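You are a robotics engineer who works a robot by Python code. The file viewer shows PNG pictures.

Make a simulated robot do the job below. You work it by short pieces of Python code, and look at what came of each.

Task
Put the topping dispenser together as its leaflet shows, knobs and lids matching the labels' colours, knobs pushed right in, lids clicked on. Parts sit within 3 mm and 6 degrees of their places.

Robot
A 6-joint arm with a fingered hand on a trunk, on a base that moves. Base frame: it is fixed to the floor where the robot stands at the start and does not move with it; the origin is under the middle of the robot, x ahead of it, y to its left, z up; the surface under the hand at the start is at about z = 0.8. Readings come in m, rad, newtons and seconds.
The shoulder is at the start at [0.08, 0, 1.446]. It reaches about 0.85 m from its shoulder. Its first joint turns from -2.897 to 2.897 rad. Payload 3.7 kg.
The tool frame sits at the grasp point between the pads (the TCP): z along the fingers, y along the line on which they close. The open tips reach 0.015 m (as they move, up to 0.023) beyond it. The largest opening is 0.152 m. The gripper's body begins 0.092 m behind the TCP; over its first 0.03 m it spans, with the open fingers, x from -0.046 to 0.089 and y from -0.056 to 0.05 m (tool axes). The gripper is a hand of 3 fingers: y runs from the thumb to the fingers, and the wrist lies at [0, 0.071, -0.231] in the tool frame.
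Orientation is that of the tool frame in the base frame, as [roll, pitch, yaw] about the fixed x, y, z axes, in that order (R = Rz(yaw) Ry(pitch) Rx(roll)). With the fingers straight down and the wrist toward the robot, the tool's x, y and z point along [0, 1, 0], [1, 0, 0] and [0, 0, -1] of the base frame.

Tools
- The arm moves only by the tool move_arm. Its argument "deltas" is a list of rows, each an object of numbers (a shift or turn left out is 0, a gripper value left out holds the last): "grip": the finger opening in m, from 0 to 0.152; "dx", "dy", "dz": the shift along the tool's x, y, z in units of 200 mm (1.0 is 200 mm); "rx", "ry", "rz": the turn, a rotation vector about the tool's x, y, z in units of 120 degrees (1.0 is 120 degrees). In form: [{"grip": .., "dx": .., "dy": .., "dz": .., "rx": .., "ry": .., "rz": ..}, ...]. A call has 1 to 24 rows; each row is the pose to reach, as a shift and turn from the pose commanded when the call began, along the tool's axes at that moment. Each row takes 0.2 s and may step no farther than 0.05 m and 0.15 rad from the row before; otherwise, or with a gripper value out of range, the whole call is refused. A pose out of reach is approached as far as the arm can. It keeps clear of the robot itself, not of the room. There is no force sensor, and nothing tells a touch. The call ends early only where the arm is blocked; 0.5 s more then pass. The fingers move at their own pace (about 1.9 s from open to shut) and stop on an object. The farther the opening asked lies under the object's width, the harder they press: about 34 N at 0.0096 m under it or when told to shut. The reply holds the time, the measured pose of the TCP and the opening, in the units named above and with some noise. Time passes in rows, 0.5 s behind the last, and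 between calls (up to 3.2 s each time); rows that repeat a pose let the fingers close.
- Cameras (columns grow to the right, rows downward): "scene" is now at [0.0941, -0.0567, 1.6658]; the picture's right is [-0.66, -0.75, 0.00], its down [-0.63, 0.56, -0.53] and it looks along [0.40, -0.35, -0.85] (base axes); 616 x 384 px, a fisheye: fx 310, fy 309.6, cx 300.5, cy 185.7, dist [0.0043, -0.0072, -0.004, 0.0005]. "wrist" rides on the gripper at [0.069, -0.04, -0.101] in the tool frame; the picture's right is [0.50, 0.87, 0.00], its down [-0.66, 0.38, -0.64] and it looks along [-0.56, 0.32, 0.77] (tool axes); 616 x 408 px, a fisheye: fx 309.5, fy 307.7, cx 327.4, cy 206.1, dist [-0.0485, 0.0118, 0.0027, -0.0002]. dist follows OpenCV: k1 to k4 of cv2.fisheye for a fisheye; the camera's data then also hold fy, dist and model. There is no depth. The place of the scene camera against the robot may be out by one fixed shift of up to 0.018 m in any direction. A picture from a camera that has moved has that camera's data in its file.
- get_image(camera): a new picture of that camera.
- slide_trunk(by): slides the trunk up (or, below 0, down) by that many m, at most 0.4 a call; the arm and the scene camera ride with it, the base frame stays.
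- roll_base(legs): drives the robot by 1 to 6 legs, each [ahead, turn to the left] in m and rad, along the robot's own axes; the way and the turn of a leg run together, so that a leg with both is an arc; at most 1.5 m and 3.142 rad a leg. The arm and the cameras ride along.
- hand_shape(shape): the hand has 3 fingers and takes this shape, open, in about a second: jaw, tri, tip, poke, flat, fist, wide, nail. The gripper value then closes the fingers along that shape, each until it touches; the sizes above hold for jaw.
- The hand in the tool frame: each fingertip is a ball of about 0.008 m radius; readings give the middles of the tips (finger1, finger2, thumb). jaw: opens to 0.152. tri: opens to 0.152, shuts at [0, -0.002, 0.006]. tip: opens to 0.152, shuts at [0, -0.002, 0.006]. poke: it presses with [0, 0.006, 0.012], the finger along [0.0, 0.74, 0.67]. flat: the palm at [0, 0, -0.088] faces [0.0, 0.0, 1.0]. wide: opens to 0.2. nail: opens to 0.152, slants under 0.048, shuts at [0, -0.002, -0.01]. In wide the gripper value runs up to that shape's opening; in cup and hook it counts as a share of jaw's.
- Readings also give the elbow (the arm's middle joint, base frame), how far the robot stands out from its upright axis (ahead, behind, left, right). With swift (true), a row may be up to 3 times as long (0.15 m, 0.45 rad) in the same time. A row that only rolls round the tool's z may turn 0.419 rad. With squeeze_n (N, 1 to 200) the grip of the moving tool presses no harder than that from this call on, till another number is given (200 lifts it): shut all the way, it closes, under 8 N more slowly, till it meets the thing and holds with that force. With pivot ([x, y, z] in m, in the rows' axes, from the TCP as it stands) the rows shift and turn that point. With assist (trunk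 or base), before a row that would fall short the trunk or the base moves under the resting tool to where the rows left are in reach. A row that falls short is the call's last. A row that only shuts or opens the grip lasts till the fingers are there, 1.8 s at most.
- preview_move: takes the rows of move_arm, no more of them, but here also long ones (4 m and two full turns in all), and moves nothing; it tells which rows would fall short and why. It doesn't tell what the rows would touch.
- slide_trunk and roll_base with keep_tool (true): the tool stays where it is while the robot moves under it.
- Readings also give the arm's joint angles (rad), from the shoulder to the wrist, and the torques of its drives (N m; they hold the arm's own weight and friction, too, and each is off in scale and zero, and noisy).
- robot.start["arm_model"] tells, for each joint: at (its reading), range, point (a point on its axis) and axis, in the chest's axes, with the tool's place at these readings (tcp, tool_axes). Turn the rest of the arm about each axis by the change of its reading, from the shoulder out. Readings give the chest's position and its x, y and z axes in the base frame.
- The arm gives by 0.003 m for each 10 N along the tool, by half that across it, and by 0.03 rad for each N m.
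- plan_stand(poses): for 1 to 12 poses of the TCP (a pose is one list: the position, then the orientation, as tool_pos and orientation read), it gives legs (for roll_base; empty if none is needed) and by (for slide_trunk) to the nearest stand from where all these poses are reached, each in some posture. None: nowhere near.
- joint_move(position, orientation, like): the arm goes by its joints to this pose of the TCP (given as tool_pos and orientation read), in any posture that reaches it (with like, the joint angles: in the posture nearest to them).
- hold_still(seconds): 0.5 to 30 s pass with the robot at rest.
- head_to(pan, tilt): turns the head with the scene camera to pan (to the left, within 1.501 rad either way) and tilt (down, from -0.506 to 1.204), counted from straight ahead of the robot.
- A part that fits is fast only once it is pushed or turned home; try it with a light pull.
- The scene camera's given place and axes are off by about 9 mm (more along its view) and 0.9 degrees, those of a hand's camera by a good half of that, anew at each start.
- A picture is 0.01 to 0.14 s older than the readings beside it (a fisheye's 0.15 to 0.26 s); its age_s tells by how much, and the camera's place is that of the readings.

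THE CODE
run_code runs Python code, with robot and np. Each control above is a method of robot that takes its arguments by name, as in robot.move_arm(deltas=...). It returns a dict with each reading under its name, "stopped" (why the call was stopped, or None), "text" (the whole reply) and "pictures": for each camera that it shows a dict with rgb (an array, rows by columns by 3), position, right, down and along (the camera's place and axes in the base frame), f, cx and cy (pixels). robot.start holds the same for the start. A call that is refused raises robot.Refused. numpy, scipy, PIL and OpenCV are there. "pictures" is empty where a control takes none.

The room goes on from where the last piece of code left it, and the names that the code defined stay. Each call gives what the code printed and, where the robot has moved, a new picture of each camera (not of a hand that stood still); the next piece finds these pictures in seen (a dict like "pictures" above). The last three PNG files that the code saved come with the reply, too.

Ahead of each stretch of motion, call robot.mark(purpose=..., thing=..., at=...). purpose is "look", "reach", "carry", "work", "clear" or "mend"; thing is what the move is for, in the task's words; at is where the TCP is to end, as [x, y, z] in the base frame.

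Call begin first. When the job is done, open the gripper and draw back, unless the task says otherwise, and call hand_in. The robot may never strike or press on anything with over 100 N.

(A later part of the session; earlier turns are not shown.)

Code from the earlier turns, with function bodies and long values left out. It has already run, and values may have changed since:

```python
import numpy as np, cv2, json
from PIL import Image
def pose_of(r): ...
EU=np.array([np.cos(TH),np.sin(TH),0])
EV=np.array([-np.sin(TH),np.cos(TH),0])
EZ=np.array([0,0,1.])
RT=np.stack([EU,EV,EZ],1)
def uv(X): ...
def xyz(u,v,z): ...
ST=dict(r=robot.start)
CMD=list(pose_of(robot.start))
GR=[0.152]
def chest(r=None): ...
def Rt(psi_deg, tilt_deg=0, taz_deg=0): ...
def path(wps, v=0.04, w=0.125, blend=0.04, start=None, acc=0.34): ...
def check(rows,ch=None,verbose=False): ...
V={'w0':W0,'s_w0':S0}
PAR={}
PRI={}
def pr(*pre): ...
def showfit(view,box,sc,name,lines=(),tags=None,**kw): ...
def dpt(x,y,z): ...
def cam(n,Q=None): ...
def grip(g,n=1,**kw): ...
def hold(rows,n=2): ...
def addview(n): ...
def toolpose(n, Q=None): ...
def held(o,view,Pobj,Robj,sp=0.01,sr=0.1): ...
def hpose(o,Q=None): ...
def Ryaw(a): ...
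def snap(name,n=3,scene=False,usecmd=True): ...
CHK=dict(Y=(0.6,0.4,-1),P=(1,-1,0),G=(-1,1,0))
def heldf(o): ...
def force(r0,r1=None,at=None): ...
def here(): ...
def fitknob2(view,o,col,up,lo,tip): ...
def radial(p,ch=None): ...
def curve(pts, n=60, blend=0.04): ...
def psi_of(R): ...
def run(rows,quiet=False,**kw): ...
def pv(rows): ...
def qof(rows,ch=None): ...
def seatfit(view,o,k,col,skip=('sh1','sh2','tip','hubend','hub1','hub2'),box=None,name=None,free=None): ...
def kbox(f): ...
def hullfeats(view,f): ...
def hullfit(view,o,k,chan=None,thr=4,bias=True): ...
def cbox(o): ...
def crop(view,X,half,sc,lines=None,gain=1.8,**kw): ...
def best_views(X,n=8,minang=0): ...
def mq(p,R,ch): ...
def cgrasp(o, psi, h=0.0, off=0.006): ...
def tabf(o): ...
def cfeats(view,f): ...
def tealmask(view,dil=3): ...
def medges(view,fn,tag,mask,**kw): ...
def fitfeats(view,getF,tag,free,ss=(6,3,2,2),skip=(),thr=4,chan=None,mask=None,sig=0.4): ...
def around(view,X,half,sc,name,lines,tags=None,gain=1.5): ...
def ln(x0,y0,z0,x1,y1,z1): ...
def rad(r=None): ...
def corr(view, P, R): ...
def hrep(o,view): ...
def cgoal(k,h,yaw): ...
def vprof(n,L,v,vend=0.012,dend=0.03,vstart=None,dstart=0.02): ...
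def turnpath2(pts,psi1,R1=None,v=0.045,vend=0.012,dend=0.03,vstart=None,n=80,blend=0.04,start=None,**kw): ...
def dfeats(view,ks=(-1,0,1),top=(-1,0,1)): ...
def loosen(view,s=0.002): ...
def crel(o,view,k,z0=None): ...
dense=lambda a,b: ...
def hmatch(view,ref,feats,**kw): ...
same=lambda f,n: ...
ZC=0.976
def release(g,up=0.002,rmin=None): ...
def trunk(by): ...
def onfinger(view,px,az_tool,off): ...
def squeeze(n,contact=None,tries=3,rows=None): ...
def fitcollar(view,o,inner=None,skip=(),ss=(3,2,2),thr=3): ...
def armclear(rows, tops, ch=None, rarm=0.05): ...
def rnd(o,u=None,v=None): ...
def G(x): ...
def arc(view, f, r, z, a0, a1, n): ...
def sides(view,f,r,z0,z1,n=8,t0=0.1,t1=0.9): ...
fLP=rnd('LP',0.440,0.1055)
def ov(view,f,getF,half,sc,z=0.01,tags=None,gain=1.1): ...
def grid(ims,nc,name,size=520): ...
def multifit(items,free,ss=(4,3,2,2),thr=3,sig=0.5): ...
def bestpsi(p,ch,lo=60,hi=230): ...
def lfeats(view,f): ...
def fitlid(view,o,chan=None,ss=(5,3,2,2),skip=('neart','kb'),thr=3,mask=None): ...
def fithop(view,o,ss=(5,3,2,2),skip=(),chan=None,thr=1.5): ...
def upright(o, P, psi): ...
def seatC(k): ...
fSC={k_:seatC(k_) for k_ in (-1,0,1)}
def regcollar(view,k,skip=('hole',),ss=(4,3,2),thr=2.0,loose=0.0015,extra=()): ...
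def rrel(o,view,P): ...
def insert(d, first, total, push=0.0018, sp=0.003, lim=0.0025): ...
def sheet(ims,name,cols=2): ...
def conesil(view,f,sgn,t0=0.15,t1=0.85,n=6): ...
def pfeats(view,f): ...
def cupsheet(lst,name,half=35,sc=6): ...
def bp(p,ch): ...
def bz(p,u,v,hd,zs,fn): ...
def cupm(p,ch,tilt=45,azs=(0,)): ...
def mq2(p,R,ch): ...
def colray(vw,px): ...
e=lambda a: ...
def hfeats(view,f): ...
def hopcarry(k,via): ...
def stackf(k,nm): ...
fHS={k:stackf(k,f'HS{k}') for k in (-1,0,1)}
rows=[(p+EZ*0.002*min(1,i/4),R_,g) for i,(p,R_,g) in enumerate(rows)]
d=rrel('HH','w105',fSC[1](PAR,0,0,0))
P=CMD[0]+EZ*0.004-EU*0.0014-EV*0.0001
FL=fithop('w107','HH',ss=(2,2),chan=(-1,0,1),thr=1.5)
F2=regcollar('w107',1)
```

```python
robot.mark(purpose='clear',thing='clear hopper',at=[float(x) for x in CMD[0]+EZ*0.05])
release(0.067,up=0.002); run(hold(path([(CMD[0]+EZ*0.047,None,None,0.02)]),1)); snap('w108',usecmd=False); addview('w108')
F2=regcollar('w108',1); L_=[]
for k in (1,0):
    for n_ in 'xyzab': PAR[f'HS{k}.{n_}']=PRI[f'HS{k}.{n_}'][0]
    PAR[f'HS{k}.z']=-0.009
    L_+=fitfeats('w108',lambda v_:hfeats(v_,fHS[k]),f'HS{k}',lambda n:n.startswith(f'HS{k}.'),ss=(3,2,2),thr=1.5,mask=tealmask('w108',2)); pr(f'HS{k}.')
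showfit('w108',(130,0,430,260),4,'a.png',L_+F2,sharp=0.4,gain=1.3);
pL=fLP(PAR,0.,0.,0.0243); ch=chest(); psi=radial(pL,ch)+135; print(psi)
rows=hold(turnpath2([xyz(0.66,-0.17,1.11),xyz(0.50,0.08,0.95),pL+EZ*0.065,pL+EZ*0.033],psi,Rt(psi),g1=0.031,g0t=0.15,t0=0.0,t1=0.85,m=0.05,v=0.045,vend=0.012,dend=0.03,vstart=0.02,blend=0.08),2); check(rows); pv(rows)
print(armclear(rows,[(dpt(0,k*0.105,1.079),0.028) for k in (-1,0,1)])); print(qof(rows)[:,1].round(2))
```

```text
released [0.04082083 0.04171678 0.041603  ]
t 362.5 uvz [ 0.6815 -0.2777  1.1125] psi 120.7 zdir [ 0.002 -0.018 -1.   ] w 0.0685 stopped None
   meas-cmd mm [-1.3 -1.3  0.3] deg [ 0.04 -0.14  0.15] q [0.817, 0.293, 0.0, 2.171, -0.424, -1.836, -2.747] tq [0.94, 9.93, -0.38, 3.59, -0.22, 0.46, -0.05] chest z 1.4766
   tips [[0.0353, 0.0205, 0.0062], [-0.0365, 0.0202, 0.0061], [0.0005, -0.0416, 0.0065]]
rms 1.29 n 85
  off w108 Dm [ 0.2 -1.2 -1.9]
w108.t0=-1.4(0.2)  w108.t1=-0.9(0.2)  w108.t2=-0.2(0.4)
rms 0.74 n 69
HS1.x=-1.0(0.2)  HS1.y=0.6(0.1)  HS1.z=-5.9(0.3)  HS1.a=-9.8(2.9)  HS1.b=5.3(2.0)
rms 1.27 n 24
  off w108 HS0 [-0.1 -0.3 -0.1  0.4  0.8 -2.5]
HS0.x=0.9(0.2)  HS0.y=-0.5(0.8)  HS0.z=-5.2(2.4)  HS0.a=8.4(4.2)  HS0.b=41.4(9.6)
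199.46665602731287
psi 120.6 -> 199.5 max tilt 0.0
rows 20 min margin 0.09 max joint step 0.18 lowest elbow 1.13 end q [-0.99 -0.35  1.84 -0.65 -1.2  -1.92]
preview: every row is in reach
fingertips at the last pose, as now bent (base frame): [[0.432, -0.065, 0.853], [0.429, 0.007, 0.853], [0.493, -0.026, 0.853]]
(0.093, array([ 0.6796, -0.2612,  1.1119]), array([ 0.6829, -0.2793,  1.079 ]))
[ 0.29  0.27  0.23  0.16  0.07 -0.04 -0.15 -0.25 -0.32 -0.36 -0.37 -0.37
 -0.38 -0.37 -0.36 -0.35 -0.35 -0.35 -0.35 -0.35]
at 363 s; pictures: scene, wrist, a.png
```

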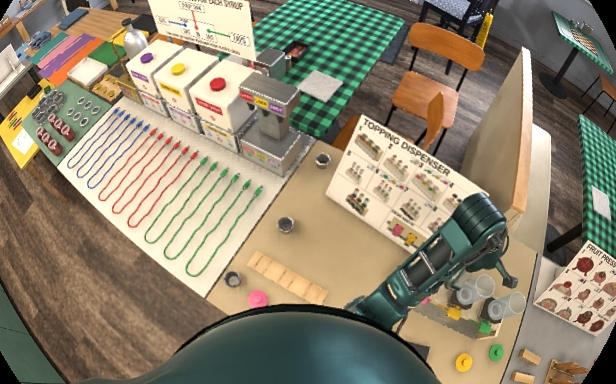

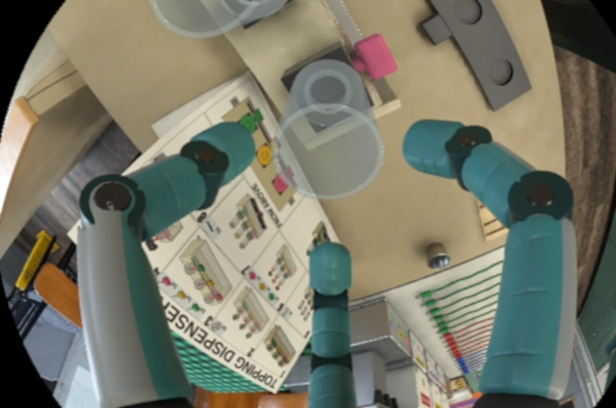

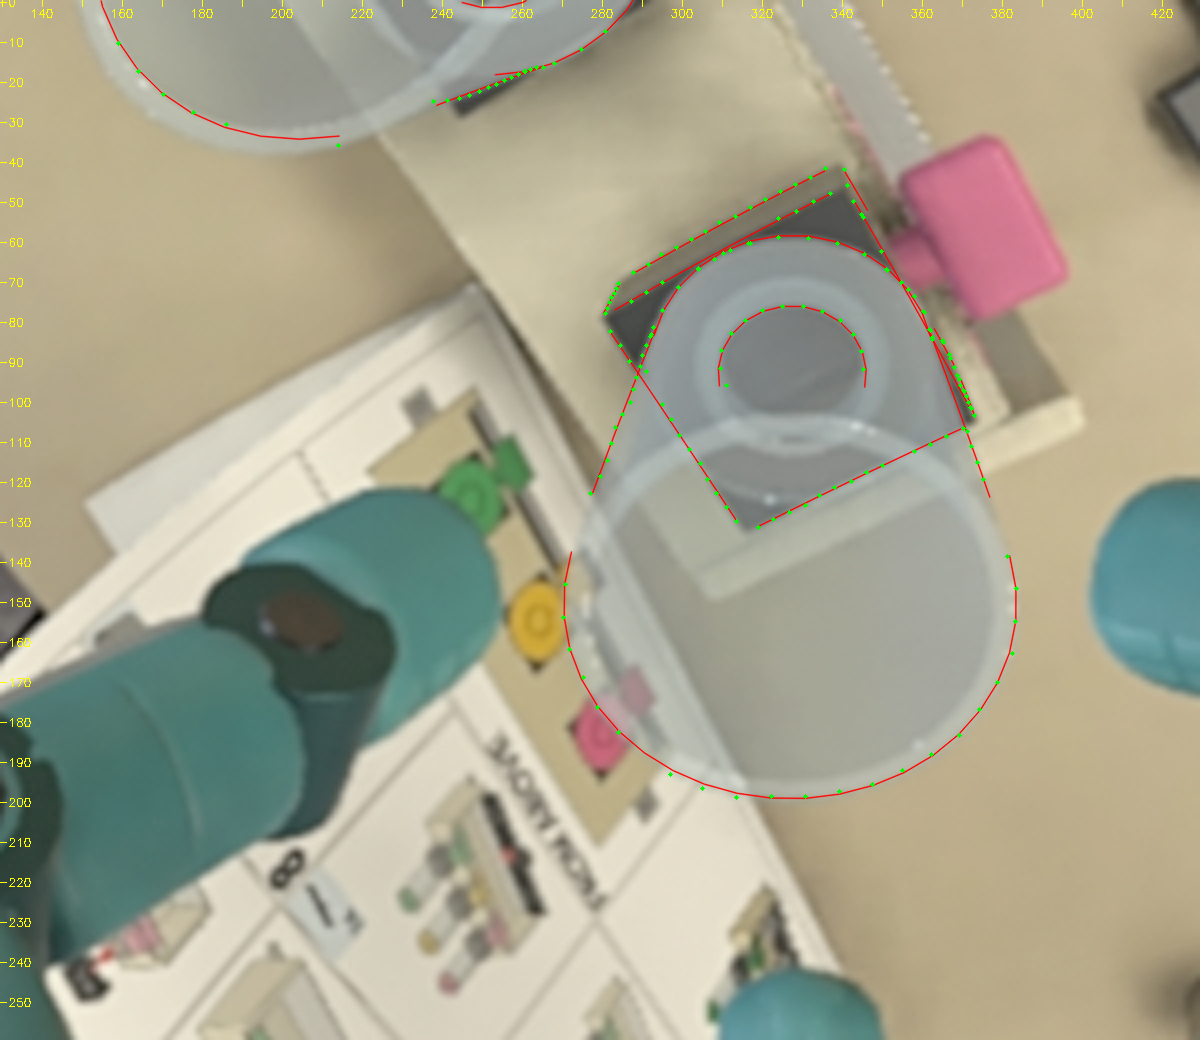

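```python
psi=radial(pL,ch)+145
rows=hold(turnpath2([xyz(0.67,-0.17,1.11),xyz(0.55,0.10,0.94),pL+EZ*0.06,pL+EZ*0.033],psi,Rt(psi),g1=0.031,g0t=0.15,t0=0.0,t1=0.9,m=0.05,v=0.045,vend=0.012,dend=0.03,vstart=0.02,blend=0.08),2); check(rows); r_=pv(rows)
print(qof(rows)[:,1].round(2))
robot.mark(purpose='reach',thing='pink lid',at=[float(x) for x in pL])
run(rows); snap('w109',usecmd=False); addview('w109')
FL=fitfeats('w109',lambda v_:lfeats(v_,fLP),'LPf',lambda n:n in('LP.u','LP.v'),ss=(6,3,2,2),thr=3,chan=CHK['P'],skip=('neart','kb','kt'))
print(PAR['LP.u'],PAR['LP.v'],uv(toolpose('w109')[0]))
around('w109',fLP(PAR,0.,0.,0.01),100,4,'a.png',FL,tags=['LPf'],gain=1.2);
```

```text
psi 120.6 -> 209.5 max tilt 0.0
rows 20 min margin 0.13 max joint step 0.16 lowest elbow 1.13 end q [-0.94 -0.37  1.86 -0.59 -1.07 -2.11]
preview: every row is in reach
fingertips at the last pose, as now bent (base frame): [[0.439, -0.067, 0.853], [0.423, 0.003, 0.853], [0.492, -0.019, 0.853]]
[ 0.29  0.27  0.23  0.17  0.08 -0.02 -0.11 -0.18 -0.22 -0.24 -0.25 -0.28
 -0.33 -0.38 -0.38 -0.38 -0.38 -0.37 -0.37 -0.37]
t 366.6 uvz [0.4394 0.1061 0.8591] psi -150.7 zdir [-0.001  0.001 -1.   ] w 0.0319 stopped None
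   meas-cmd mm [-0.6  0.   0.2] deg [ 0.08  0.09 -0.17] q [-0.953, -0.377, 0.0, 1.868, -0.592, -1.073, -2.094] tq [0.33, -0.1, -0.23, 4.34, -0.44, 0.35, -0.04] chest z 1.4766
   tips [[0.0213, 0.0117, 0.0064], [-0.02, 0.0115, 0.0067], [0.0005, -0.0237, 0.0053]]
rms 1.54 n 23
0.44121269165159943 0.10760660815844444 [0.4391 0.1069 0.8592]
at 367 s; pictures: scene, wrist, a.png
```

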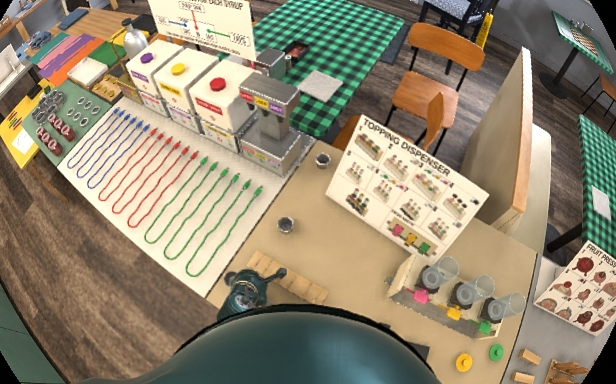

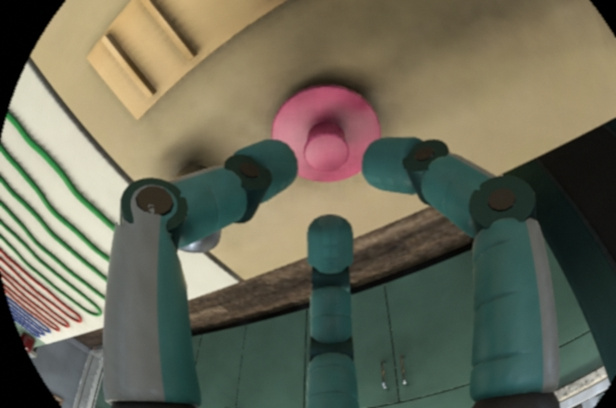

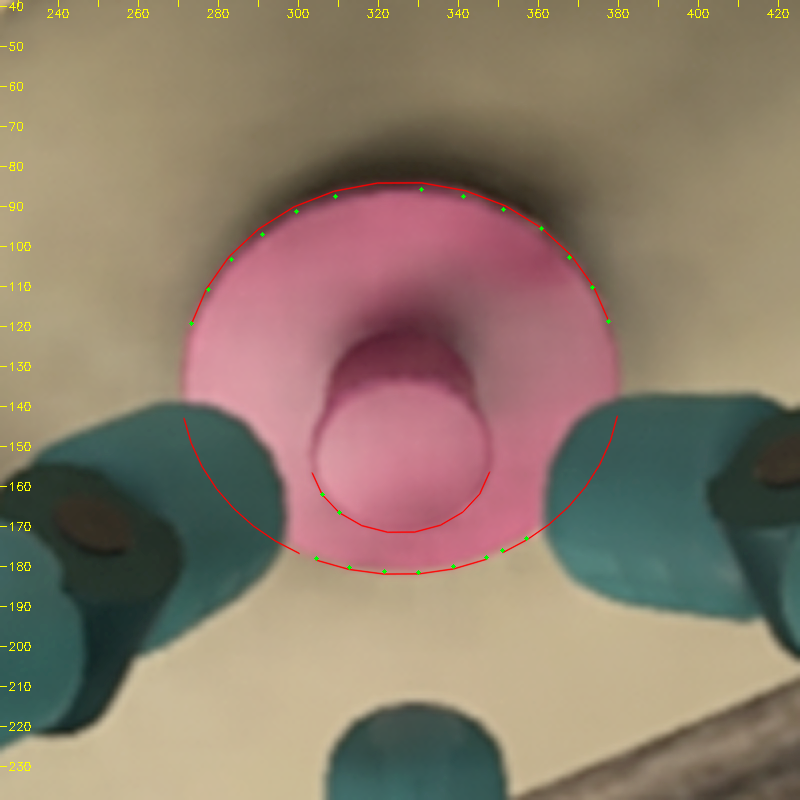

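```python
pL=fLP(PAR,0.,0.,0.0243); P_,R_=corr('w109',pL,Rt(psi))
run(hold(path([(P_,R_,None,0.01)]),1),quiet=True)
grip(0.021,1,quiet=True,squeeze_n=14); grip(0.004,2); print(rad())
snap('w110',usecmd=False); held('HL','w110',fLP(PAR,0.,0.,0.0003),Ryaw(0),sr=(0.03,0.03,1e-5)); FL=fitlid('w110','HL',CHK['P'],skip=('neart','kb','kt'))
around('t_w110',heldf('HL')(PAR,0.,0.,0.01),100,4,'a.png',FL,tags=['HL'],gain=1.2); pr('L.')
```

```text
t 369.6 uvz [0.4412 0.1062 0.8244] psi -150.3 zdir [-0.002  0.003 -1.   ] w 0.0245 stopped None
   meas-cmd mm [-0.9 -0.5 -1.2] deg [0.28 0.22 0.04] q [-0.932, -0.349, 0.0, 1.71, -0.627, -0.955, -2.037] tq [0.32, 0.29, -0.28, 4.82, -0.46, 0.23, -0.14] chest z 1.4766
   tips [[0.0136, 0.0082, 0.004], [-0.0136, 0.0074, 0.004], [-0.0003, -0.0172, 0.0038]]
[0.01588081 0.01548289 0.01720262]
rms 0.66 n 22
HL tool t [-0.4  0.4 22.6] r [-1.6  0.9  0. ] sd [0.2 0.2 0.3 6.2 6.6 0. ] at [0.4414 0.1076 0.8024] up [0.9 1.6] yaw -0.0
L.R=29.3(0.1)  L.z0=5.5(0.0)  L.z1=9.2(0.2)  L.kr=9.5(0.1)  L.kz=25.3(0.2)  L.pr=23.0(0.0)  L.cr=11.0(0.0)
at 370 s; pictures: scene, wrist, a.png
```

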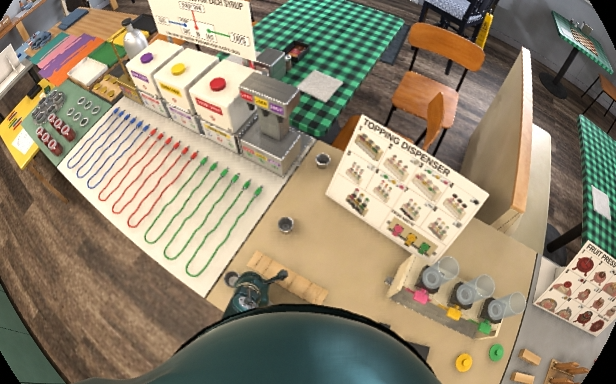

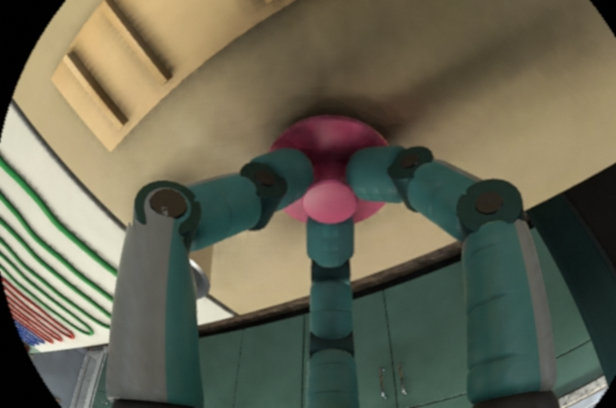

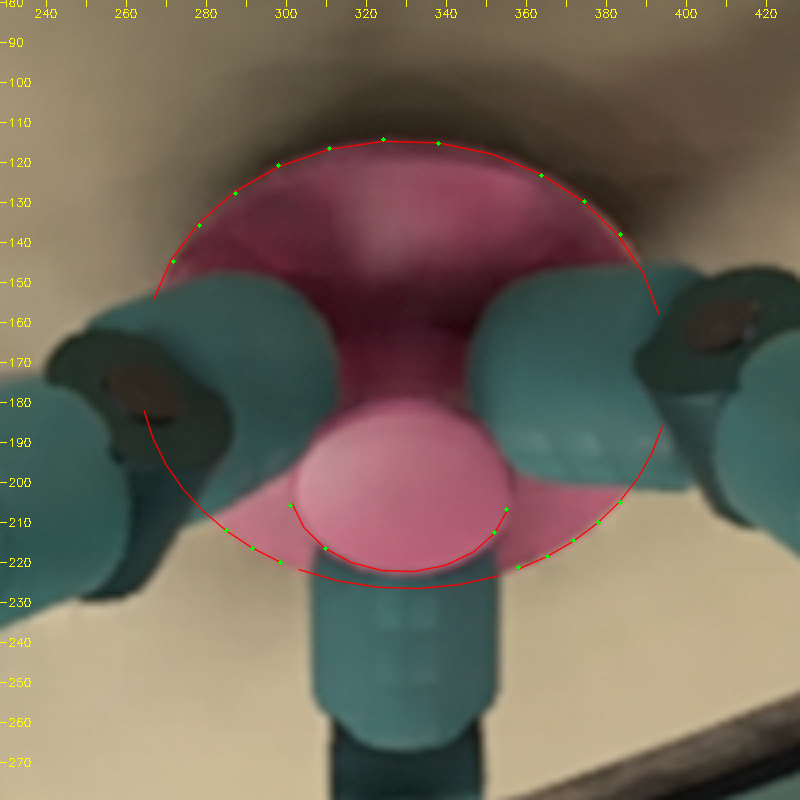

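```python
def unreg(view):
    Q=dict(PAR)
    for i in range(3): Q[f'{view}.t{i}']=0.
    return Q
def toolpose0(view):
    sv={k:PAR[k] for k in PAR if k.startswith(view+'.')}
    for k in sv: PAR[k]=0.
    o=toolpose(view); PAR.update(sv); return o
P,R=toolpose0('w107'); print('in hand top',(P+R@heldf('HH')(PAR,0.,0.,0.112))@RT, 'tcp',P@RT)
P1,R1=toolpose('w108'); P0,R0=toolpose0('w108'); X=fHS[1](PAR,0.,0.,0.112); print('w108 top',(P0+R0@R1.T@(X-P1))@RT,'tcp',P0@RT, 'cam',cam('w108')['position']@RT)
```

```text
in hand top [ 0.68103616 -0.27913105  1.07880808] tcp [ 0.68217191 -0.27766885  1.06598379]
w108 top [ 0.6827922  -0.28025361  1.08231749] tcp [ 0.68273663 -0.2774812   1.11270834] cam [ 0.6444155  -0.34574664  1.21067053]
at 370 s; pictures: none, as the robot has not moved
```

```python
ZH=1.0805
def lidcarry(k,via,side,hover=0.008,dpsi=150):
    ch=chest(); pg=dpt(0,k*0.105,ZH+hover); ps=radial(pg,ch)+dpsi; t,_=hpose('HL'); R=Rt(ps); P=pg-R@t
    pts=[CMD[0]+EZ*0.04]+via+[P+EZ*0.010+side,P+EZ*0.010,P]
    p0=psi_of(CMD[1]); p0+=360*np.round((radial(CMD[0],ch)-p0)/360); ps+=360*np.round((radial(pg,ch)+dpsi-ps)/360)
    rows=hold(turnpath2(pts,ps,R,t0=0.1,t1=0.85,m=0.05,v=0.045,vend=0.008,dend=0.025,vstart=0.015,blend=0.05),3); check(rows)
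    for p,R_,g in rows[::2]: print(((p+R_@t)@RT).round(3),round(psi_of(R_)),np.degrees(np.arccos(-R_[2,2])).round(1))
    print(qof(rows)[:,1].round(2)); print(armclear(rows,[(dpt(0,j*0.105,1.105),0.03) for j in (-1,0,1)])); pv(rows)
    return rows
rows=lidcarry(1,[xyz(0.55,0.09,0.95),xyz(0.66,-0.11,1.10)],EV*0.075)
```

```text
psi 209.7 -> 120.8 max tilt 2.0
rows 24 min margin 0.07 max joint step 0.16 lowest elbow 1.13 end q [ 0.83  0.3   2.16 -0.4  -1.84 -2.74]
[0.442 0.107 0.806] -150 0.1
[0.447 0.106 0.841] -150 0.1
[0.508 0.097 0.895] -162 0.1
[0.561 0.067 0.943] -176 0.1
[0.593 0.011 0.987] 169 0.1
[ 0.625 -0.046  1.03 ] 154 0.0
[ 0.656 -0.106  1.071] 139 0.1
[ 0.677 -0.178  1.092] 124 2.0
[ 0.683 -0.255  1.098] 121 0.0
[ 0.683 -0.278  1.093] 121 0.0
[ 0.683 -0.279  1.088] 121 0.0
[ 0.683 -0.279  1.088] 121 0.0
[-0.35 -0.36 -0.37 -0.36 -0.32 -0.27 -0.24 -0.22 -0.19 -0.14 -0.07  0.01
  0.1   0.16  0.21  0.26  0.3   0.31  0.31  0.3   0.3   0.3   0.3   0.3 ]
(0.066, array([ 0.6828, -0.2798,  1.1111]), array([ 0.6829, -0.2793,  1.105 ]))
preview: every row is in reach
fingertips at the last pose, as now bent (base frame): [[0.555, -0.464, 1.107], [0.582, -0.457, 1.107], [0.575, -0.484, 1.107]]
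at 370 s; pictures: scene, wrist
```

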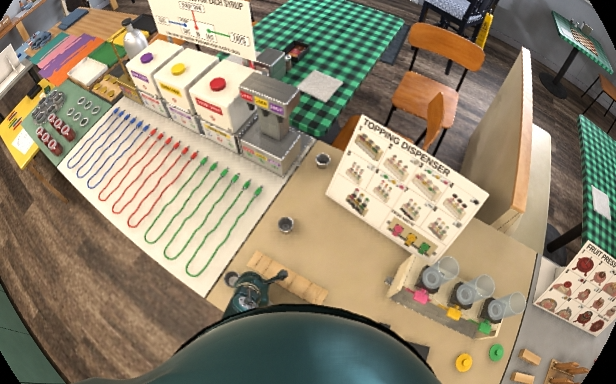

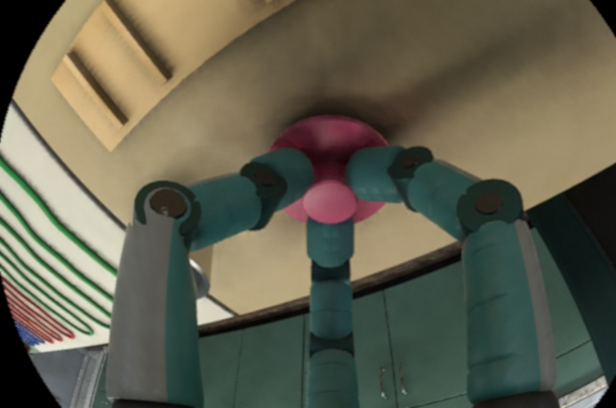

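```python
robot.mark(purpose='carry',thing='pink lid',at=[float(x) for x in rows[-1][0]-EZ*0.013])
run(rows); snap('w111',usecmd=False); addview('w111'); FL=fitlid('w111','HL',CHK['P'],ss=(3,2,2),skip=('neart','kb','kt'))
def hfe2(view,f):
    F=dict(topn=arc(view,f,'Hp.R','Hp.z1',-62,62,14),sh=arc(view,f,'Hp.R','Hp.z0',-75,75,14))
    F['s1'],F['s2']=sides(view,f,'Hp.R','Hp.z0','Hp.z1',14,0.1,0.9); return F
for n_,v_ in zip('xyzab',(0,0,ZH-ZC-0.112,0,0)): PAR['HS1.'+n_]=v_
around('t_w111',heldf('HL')(PAR,0.,0.,-0.02),100,5,'b.png',FL,tags=['HL'],gain=1.2)
around('w111',heldf('HL')(PAR,0.,0.,-0.02)*0+dpt(0,0.105,1.06),100,5,'a.png',list(hfe2('w111',fHS[1]).values())+list(cfeats('w111',fSC[1]).values()),tags=[],gain=1.2);
rrel('HL','w111',dpt(0,0.105,ZH));
```

```text
t 374.9 uvz [ 0.6836 -0.2804  1.1098] psi 121.1 zdir [-0.001 -0.002 -1.   ] w 0.0246 stopped None
   meas-cmd mm [ 0.8 -0.6 -1.3] deg [-0.14  0.05  0.24] q [0.829, 0.3, 0.0, 2.152, -0.405, -1.834, -2.744] tq [-0.22, 9.44, -0.62, 3.79, -0.21, 0.49, -0.07] chest z 1.4766
   tips [[0.0136, 0.0082, 0.004], [-0.0136, 0.0074, 0.004], [-0.0003, -0.0172, 0.0038]]
rms 0.65 n 23
HL tool t [-1.   0.2 23. ] r [-0.8  1.   0. ] sd [0.2 0.2 0.3 6.2 7.3 0. ] at [ 0.6853 -0.2788  1.087 ] up [ 1.  -0.8] yaw -88.7
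HL origin from goal mm [2.42 0.52 6.48] up [ 1.  -0.8]
at 375 s; pictures: scene, wrist, b.png, a.png
```

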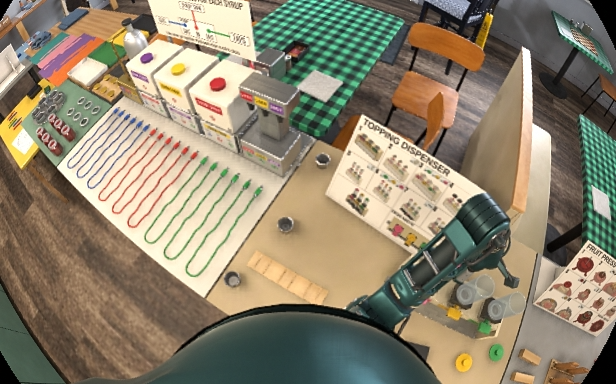

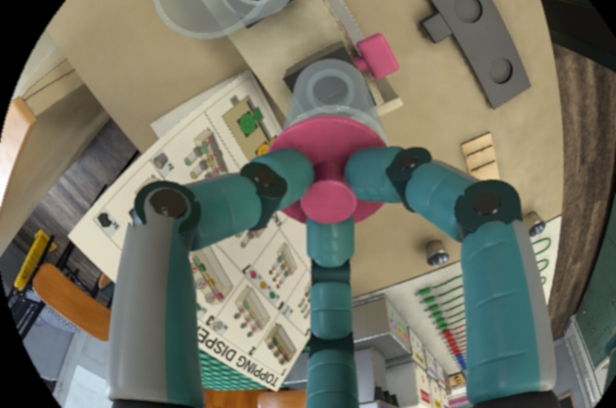

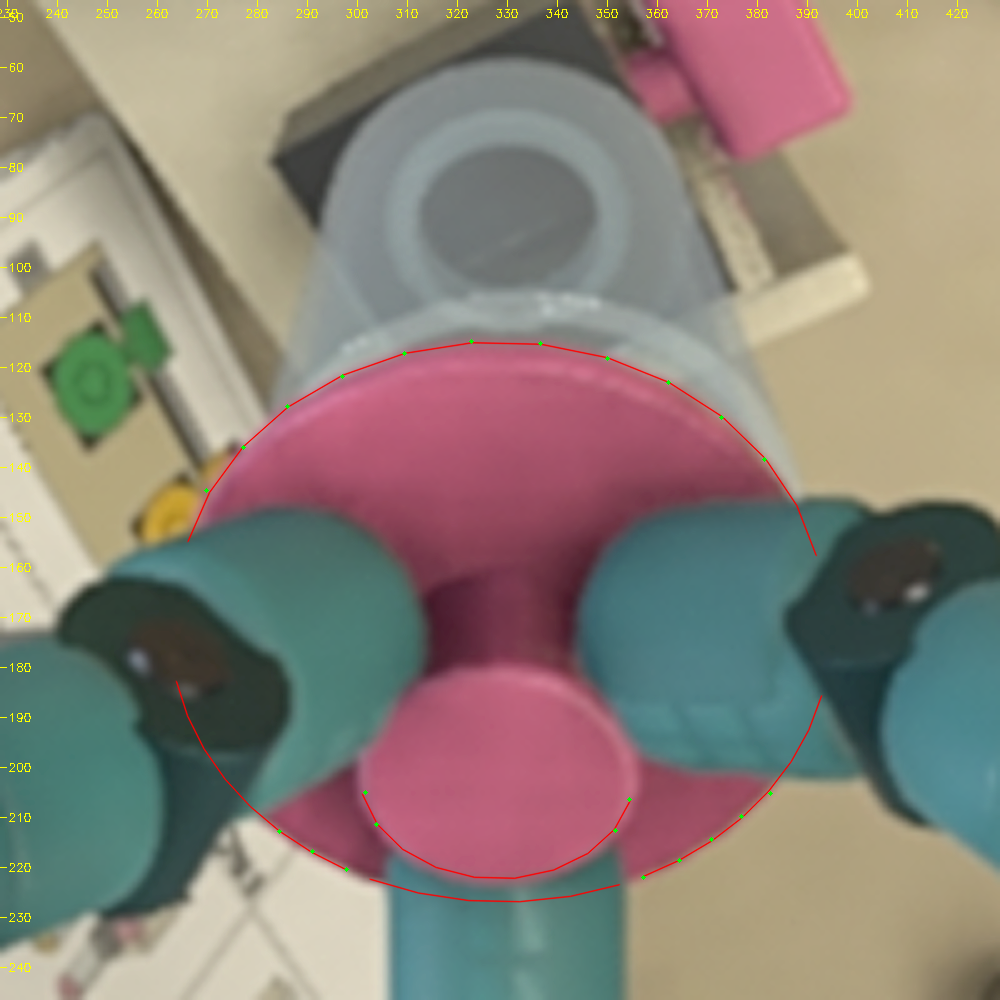

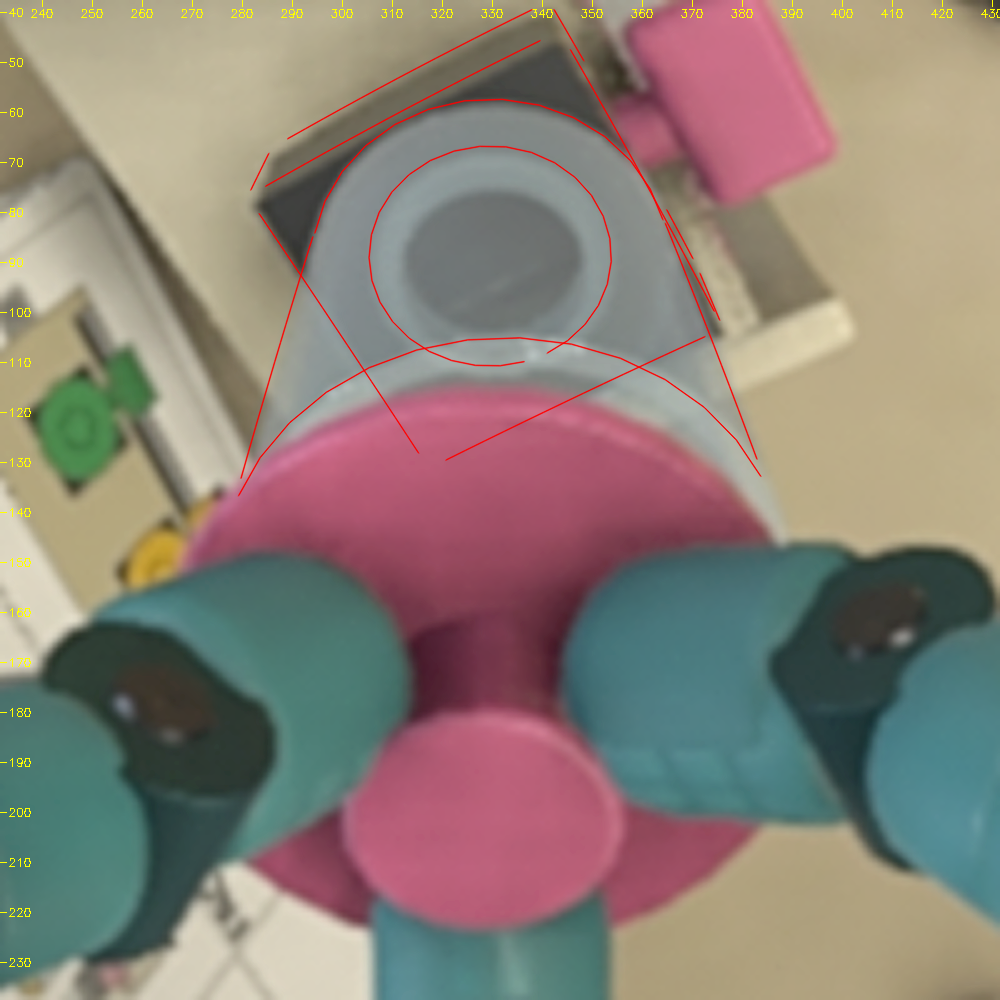

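```python
def pinkmask(view,chan,thr,d=2):
    m=(V[view]['rgb'].astype(float)@np.array(chan,float))>thr
    return cv2.dilate(m.astype(np.uint8),np.ones((2*d+1,2*d+1),np.uint8))>0
def hfe3(view,f):
    F=dict(topn=arc(view,f,'Hp.R','Hp.z1',-62,62,16))
    F['s1'],F['s2']=sides(view,f,'Hp.R','Hp.z0','Hp.z1',12,0.45,0.92); return F
def mouth(view,k,ss=(2.5,2,1.5)):
    nm=f'HS{k}'
    for n_,v_ in zip('xyzab',(0,0,ZH-ZC-0.112,0,0)): PAR[nm+'.'+n_]=v_
    FL=fitfeats(view,lambda v_:hfe3(v_,fHS[k]),nm,lambda n:n in(nm+'.x',nm+'.y'),ss=ss,thr=1.5); pr(nm+'.')
    return FL,rrel('HL',view,fHS[k](PAR,0.,0.,0.112))
F3,d=mouth('w111',1)
around('w111',dpt(0,0.105,1.07),70,7,'a.png',F3,tags=['HS1'],gain=1.2);
```

```text
rms 0.81 n 32
HS1.x=0.1(0.1)  HS1.y=0.4(0.1)  HS1.z=-7.5(0.3)  HS1.a=0.0(2.9)  HS1.b=0.0(2.0)
HL origin from goal mm [2.79 0.43 6.48] up [ 1.  -0.8]
at 375 s; pictures: a.png
```

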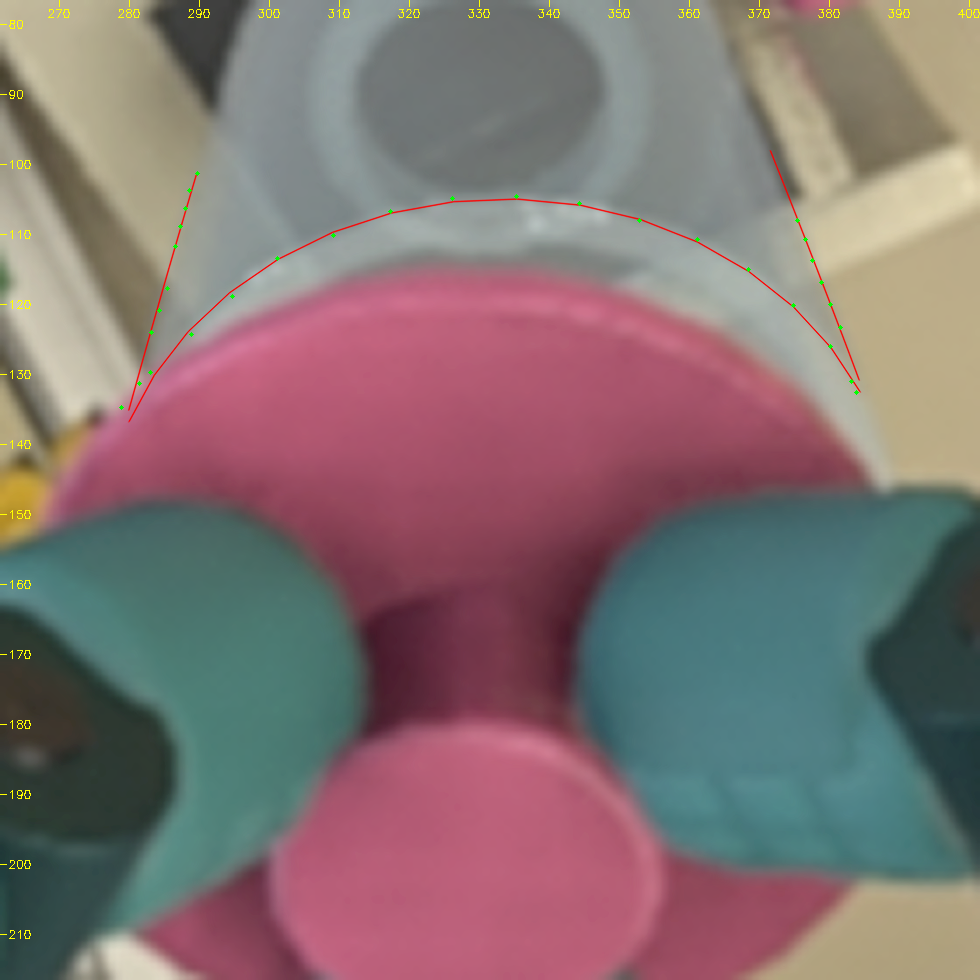

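```python
r_free=ST['r']; z0=pose_of(r_free)[0][2]; P=CMD[0]-RT@np.array([2.5,0.3,0])/1000; R=CMD[1]; g=GR[0]
rows=[(P,R,g)]*2+path([(P-EZ*0.0115,R,None,0.003)],start=(P,R,g)); run(hold(rows,1)); force(r_free); print('down mm',(z0-pose_of(ST['r'])[0][2])*1000)
snap('w112',usecmd=False); addview('w112'); FL=fitlid('w112','HL',CHK['P'],ss=(3,2,2),skip=('neart','kb','kt'))
rrel('HL','w112',fHS[1](PAR,0.,0.,0.112))
around('w112',dpt(0,0.105,1.07),80,6,'a.png',list(hfe2('w112',fHS[1]).values()),tags=[],gain=1.2);
```

```text
t 377.4 uvz [ 0.6793 -0.2795  1.0994] psi 121.1 zdir [-0.001 -0.002 -1.   ] w 0.0242 stopped None
   meas-cmd mm [-1.1  0.7 -0.2] deg [-0.14  0.05  0.24] q [0.833, 0.269, 0.0, 2.149, -0.398, -1.799, -2.731] tq [0.08, 9.59, -0.1, 4.36, -0.3, 0.5, -0.1] chest z 1.4766
   tips [[0.0136, 0.0082, 0.004], [-0.0136, 0.0074, 0.004], [-0.0003, -0.0172, 0.0038]]
force by the hand (u,v,z) N [-0.6  0.   1.7]
down mm 10.399999999999965
rms 0.75 n 22
HL tool t [-0.8  0.  23. ] r [-0.7  0.4 -0. ] sd [0.2 0.2 0.3 6.5 7.2 0. ] at [ 0.6809 -0.2785  1.0758] up [ 0.9 -0.1] yaw -88.7
HL origin from goal mm [-1.68  0.69 -4.68] up [ 0.9 -0.1]
at 377 s; pictures: scene, wrist, a.png
```

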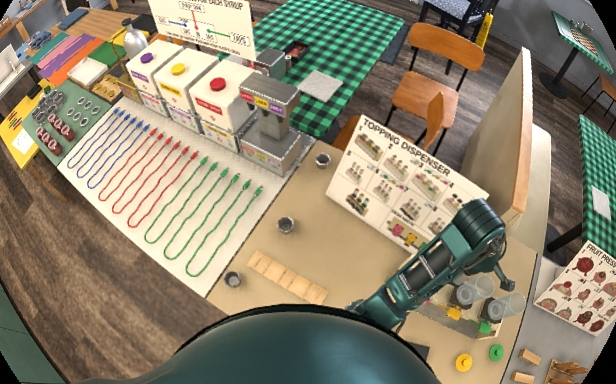

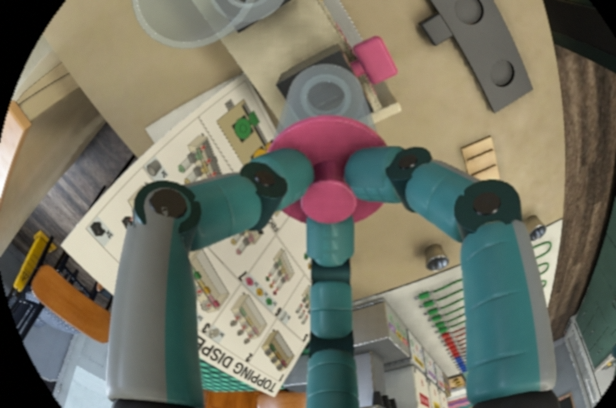

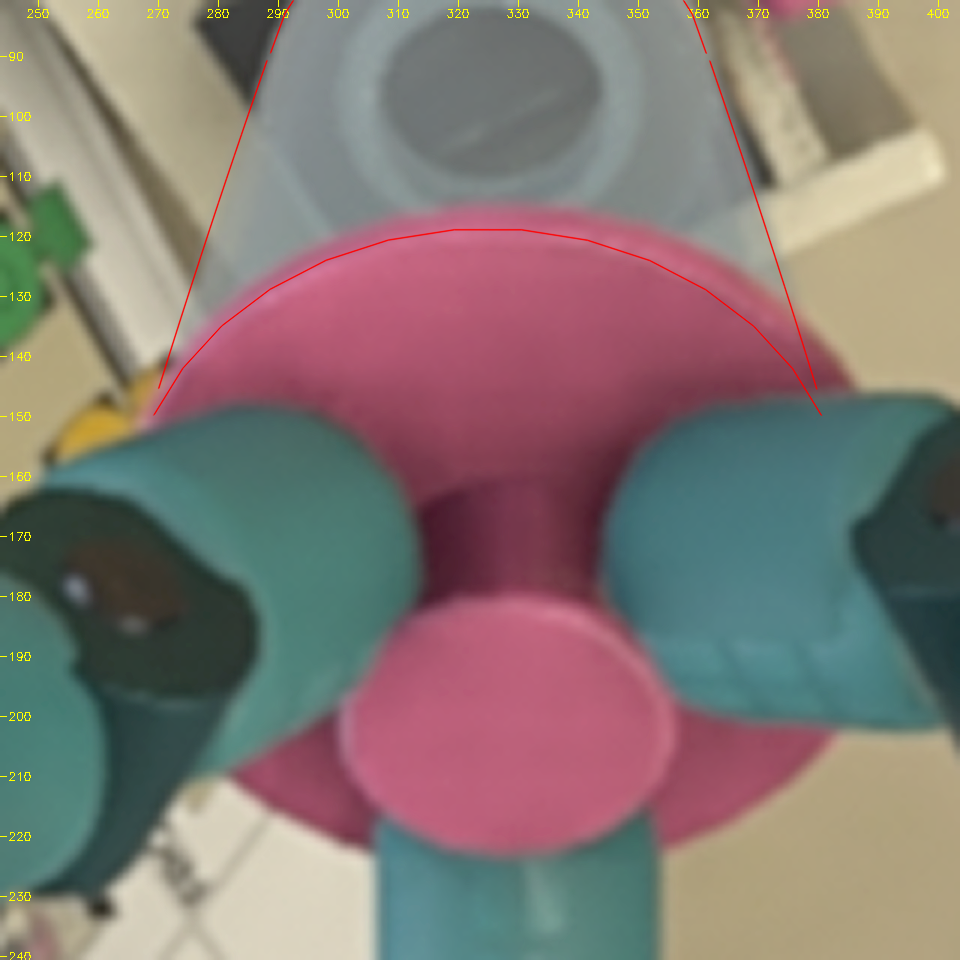

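```python
robot.mark(purpose='work',thing='pink lid',at=[float(x) for x in CMD[0]-EZ*0.004])
r_free=ST['r']; z0=pose_of(r_free)[0][2]; P=CMD[0]+RT@np.array([1.0,-0.4,0])/1000
def st_(tag=''):
    F=force(r_free); p=pose_of(ST['r'])[0]; print(tag,'cmd down %.1f meas down %.1f'%((z0-CMD[0][2])*1000,(z0-p[2])*1000),uv(p),'tips z',np.array(ST['r']['fingertips'])[:,2])
run([(P-EZ*0.001,R,g),(P-EZ*0.003,R,g),(P-EZ*0.005,R,g),(P-EZ*0.005,R,g)],quiet=True); st_()
snap('w113',usecmd=False); addview('w113'); FL=fitlid('w113','HL',CHK['P'],ss=(3,2,2),skip=('neart','kb','kt'))
rrel('HL','w113',fHS[1](PAR,0.,0.,0.112))
around('w113',dpt(0,0.105,1.07),80,6,'a.png',list(hfe2('w113',fHS[1]).values()),tags=[],gain=1.2);
```

```text
force by the hand (u,v,z) N [ 1.1 -0.6 -9.7]
 cmd down 4.8 meas down 2.0 [ 0.6802 -0.2804  1.0974] tips z [0.004  0.004  0.0041]
rms 0.64 n 22
HL tool t [-0.9  0.1 23.2] r [-0.8 -0.  -0. ] sd [0.2 0.2 0.4 6.3 7.4 0. ] at [ 0.6817 -0.2797  1.0744] up [0.6 0.6] yaw -88.8
HL origin from goal mm [-0.89 -0.49 -6.09] up [0.6 0.6]
at 379 s; pictures: scene, wrist, a.png
```

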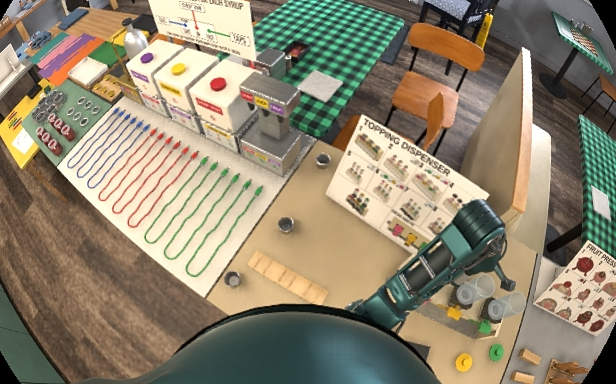

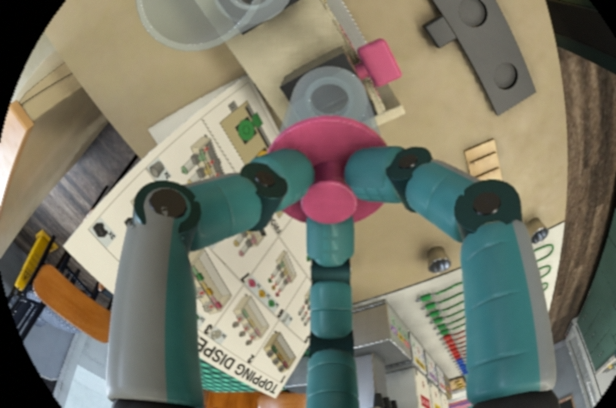

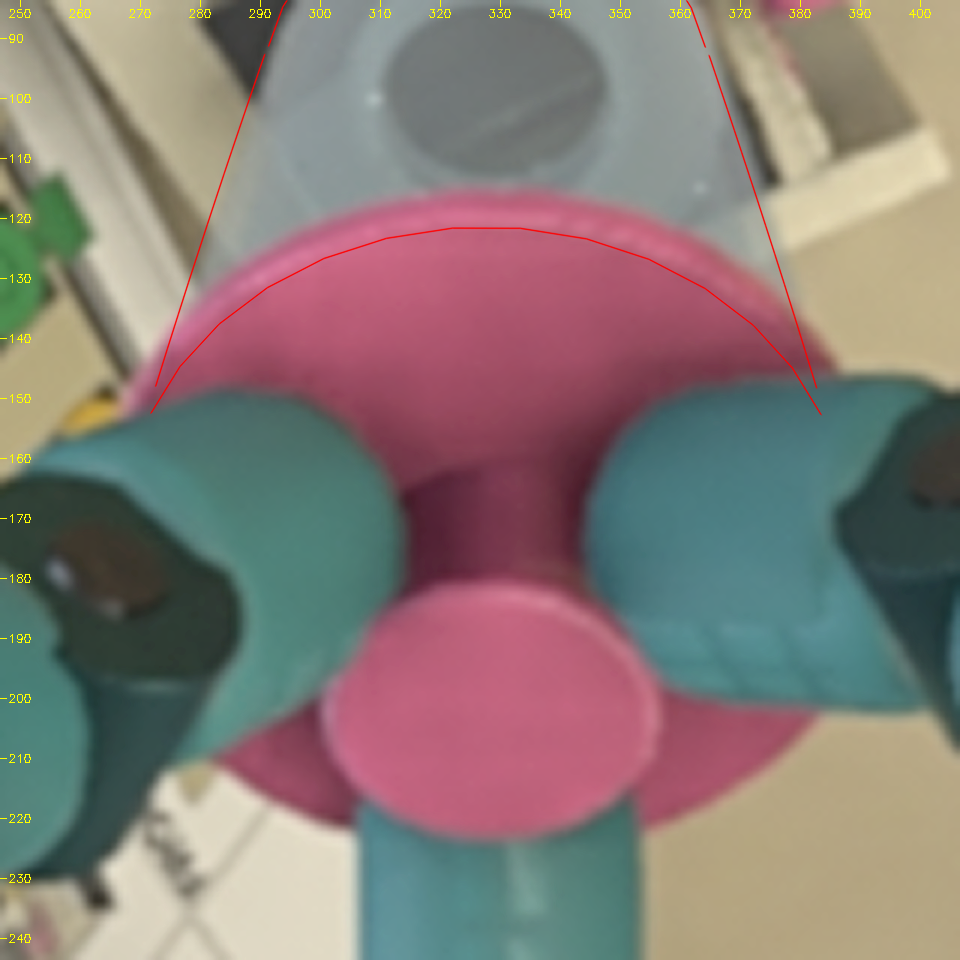

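```python
ims=[Image.fromarray(showfit(vw,(265,30,415,160),6,None,[],tags=[],sharp=0.4,gain=1.3)) for vw in ('w112','w113')]
sheet(ims,'a.png',2)
for vw in ('w112','w113'):
    F2=regcollar(vw,1); rrel('HL',vw,fSC[1](PAR,0.,0.,0.))
```

```text
rms 1.65 n 79
  off w112 Dm [ 1.3 -1.2  1.6 -0.2  1.9 -1.9]
w112.t0=-0.4(0.2)  w112.t1=-1.5(0.2)  w112.t2=1.0(0.4)
HL origin from goal mm [ -1.95  -0.57 100.56] up [1.  0.2]
rms 1.54 n 78
w113.t0=-0.1(0.2)  w113.t1=-2.4(0.2)  w113.t2=0.5(0.4)
HL origin from goal mm [-0.61 -2.66 98.94] up [0.7 0.6]
at 379 s; pictures: a.png
```

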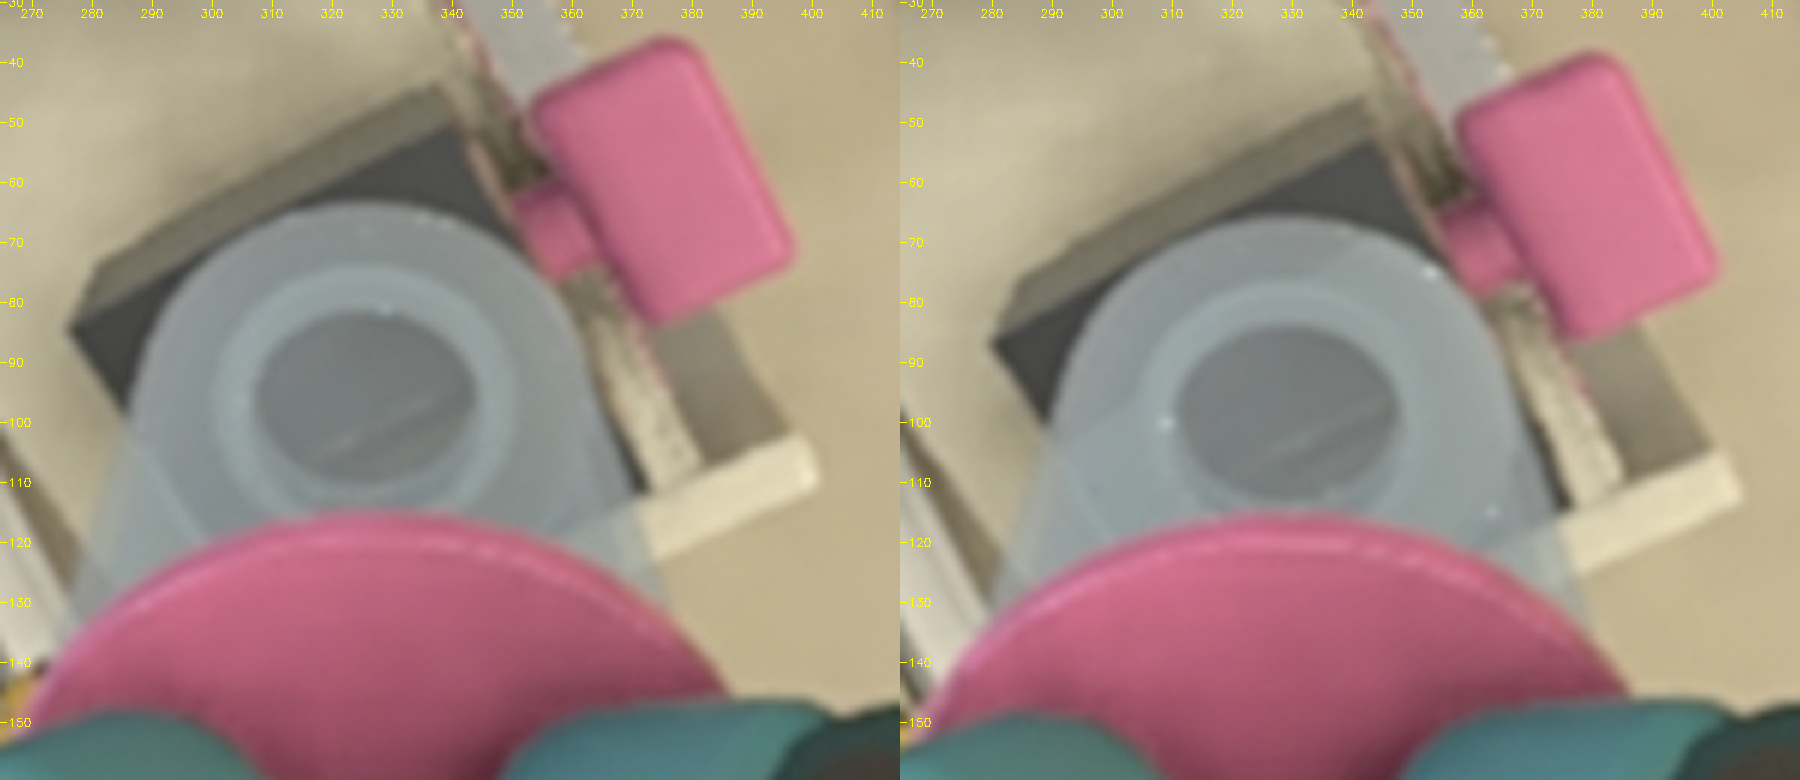

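```python
P=P+EV*0.0015+EU*0.0003
run([(P-EZ*0.0055,R,g),(P-EZ*0.008,R,g),(P-EZ*0.0105,R,g),(P-EZ*0.0105,R,g)],quiet=True); st_()
snap('w114',usecmd=False); addview('w114'); FL=fitlid('w114','HL',CHK['P'],ss=(4,3,2),skip=('neart','kb','kt'))
F2=regcollar('w114',1); rrel('HL','w114',fSC[1](PAR,0.,0.,0.))
ims=[Image.fromarray(showfit(vw,(255,30,405,200),6,None,[],tags=[],sharp=0.4,gain=1.3)) for vw in ('w113','w114')]
sheet(ims,'a.png',2)
```

```text
force by the hand (u,v,z) N [  2.2  -0.5 -17.6]
 cmd down 10.3 meas down 1.9 [ 0.6811 -0.2812  1.0975] tips z [0.004  0.004  0.0041]
rms 0.49 n 21
HL tool t [-0.8  0.1 23.3] r [-1.5 -0.8 -0. ] sd [0.2 0.2 0.3 6.6 6.9 0. ] at [ 0.6825 -0.2806  1.0744] up [1.1 1.9] yaw -88.9
rms 1.49 n 73
  off w114 Dm [-0.3 -1.8]
  off w114 Dm [-1.5 -0.3 -0.2]
w114.t0=-0.6(0.2)  w114.t1=-0.8(0.2)  w114.t2=0.7(0.4)
HL origin from goal mm [-0.78 -2.21 99.13] up [1.2 1.8]
at 380 s; pictures: scene, wrist, a.png
```

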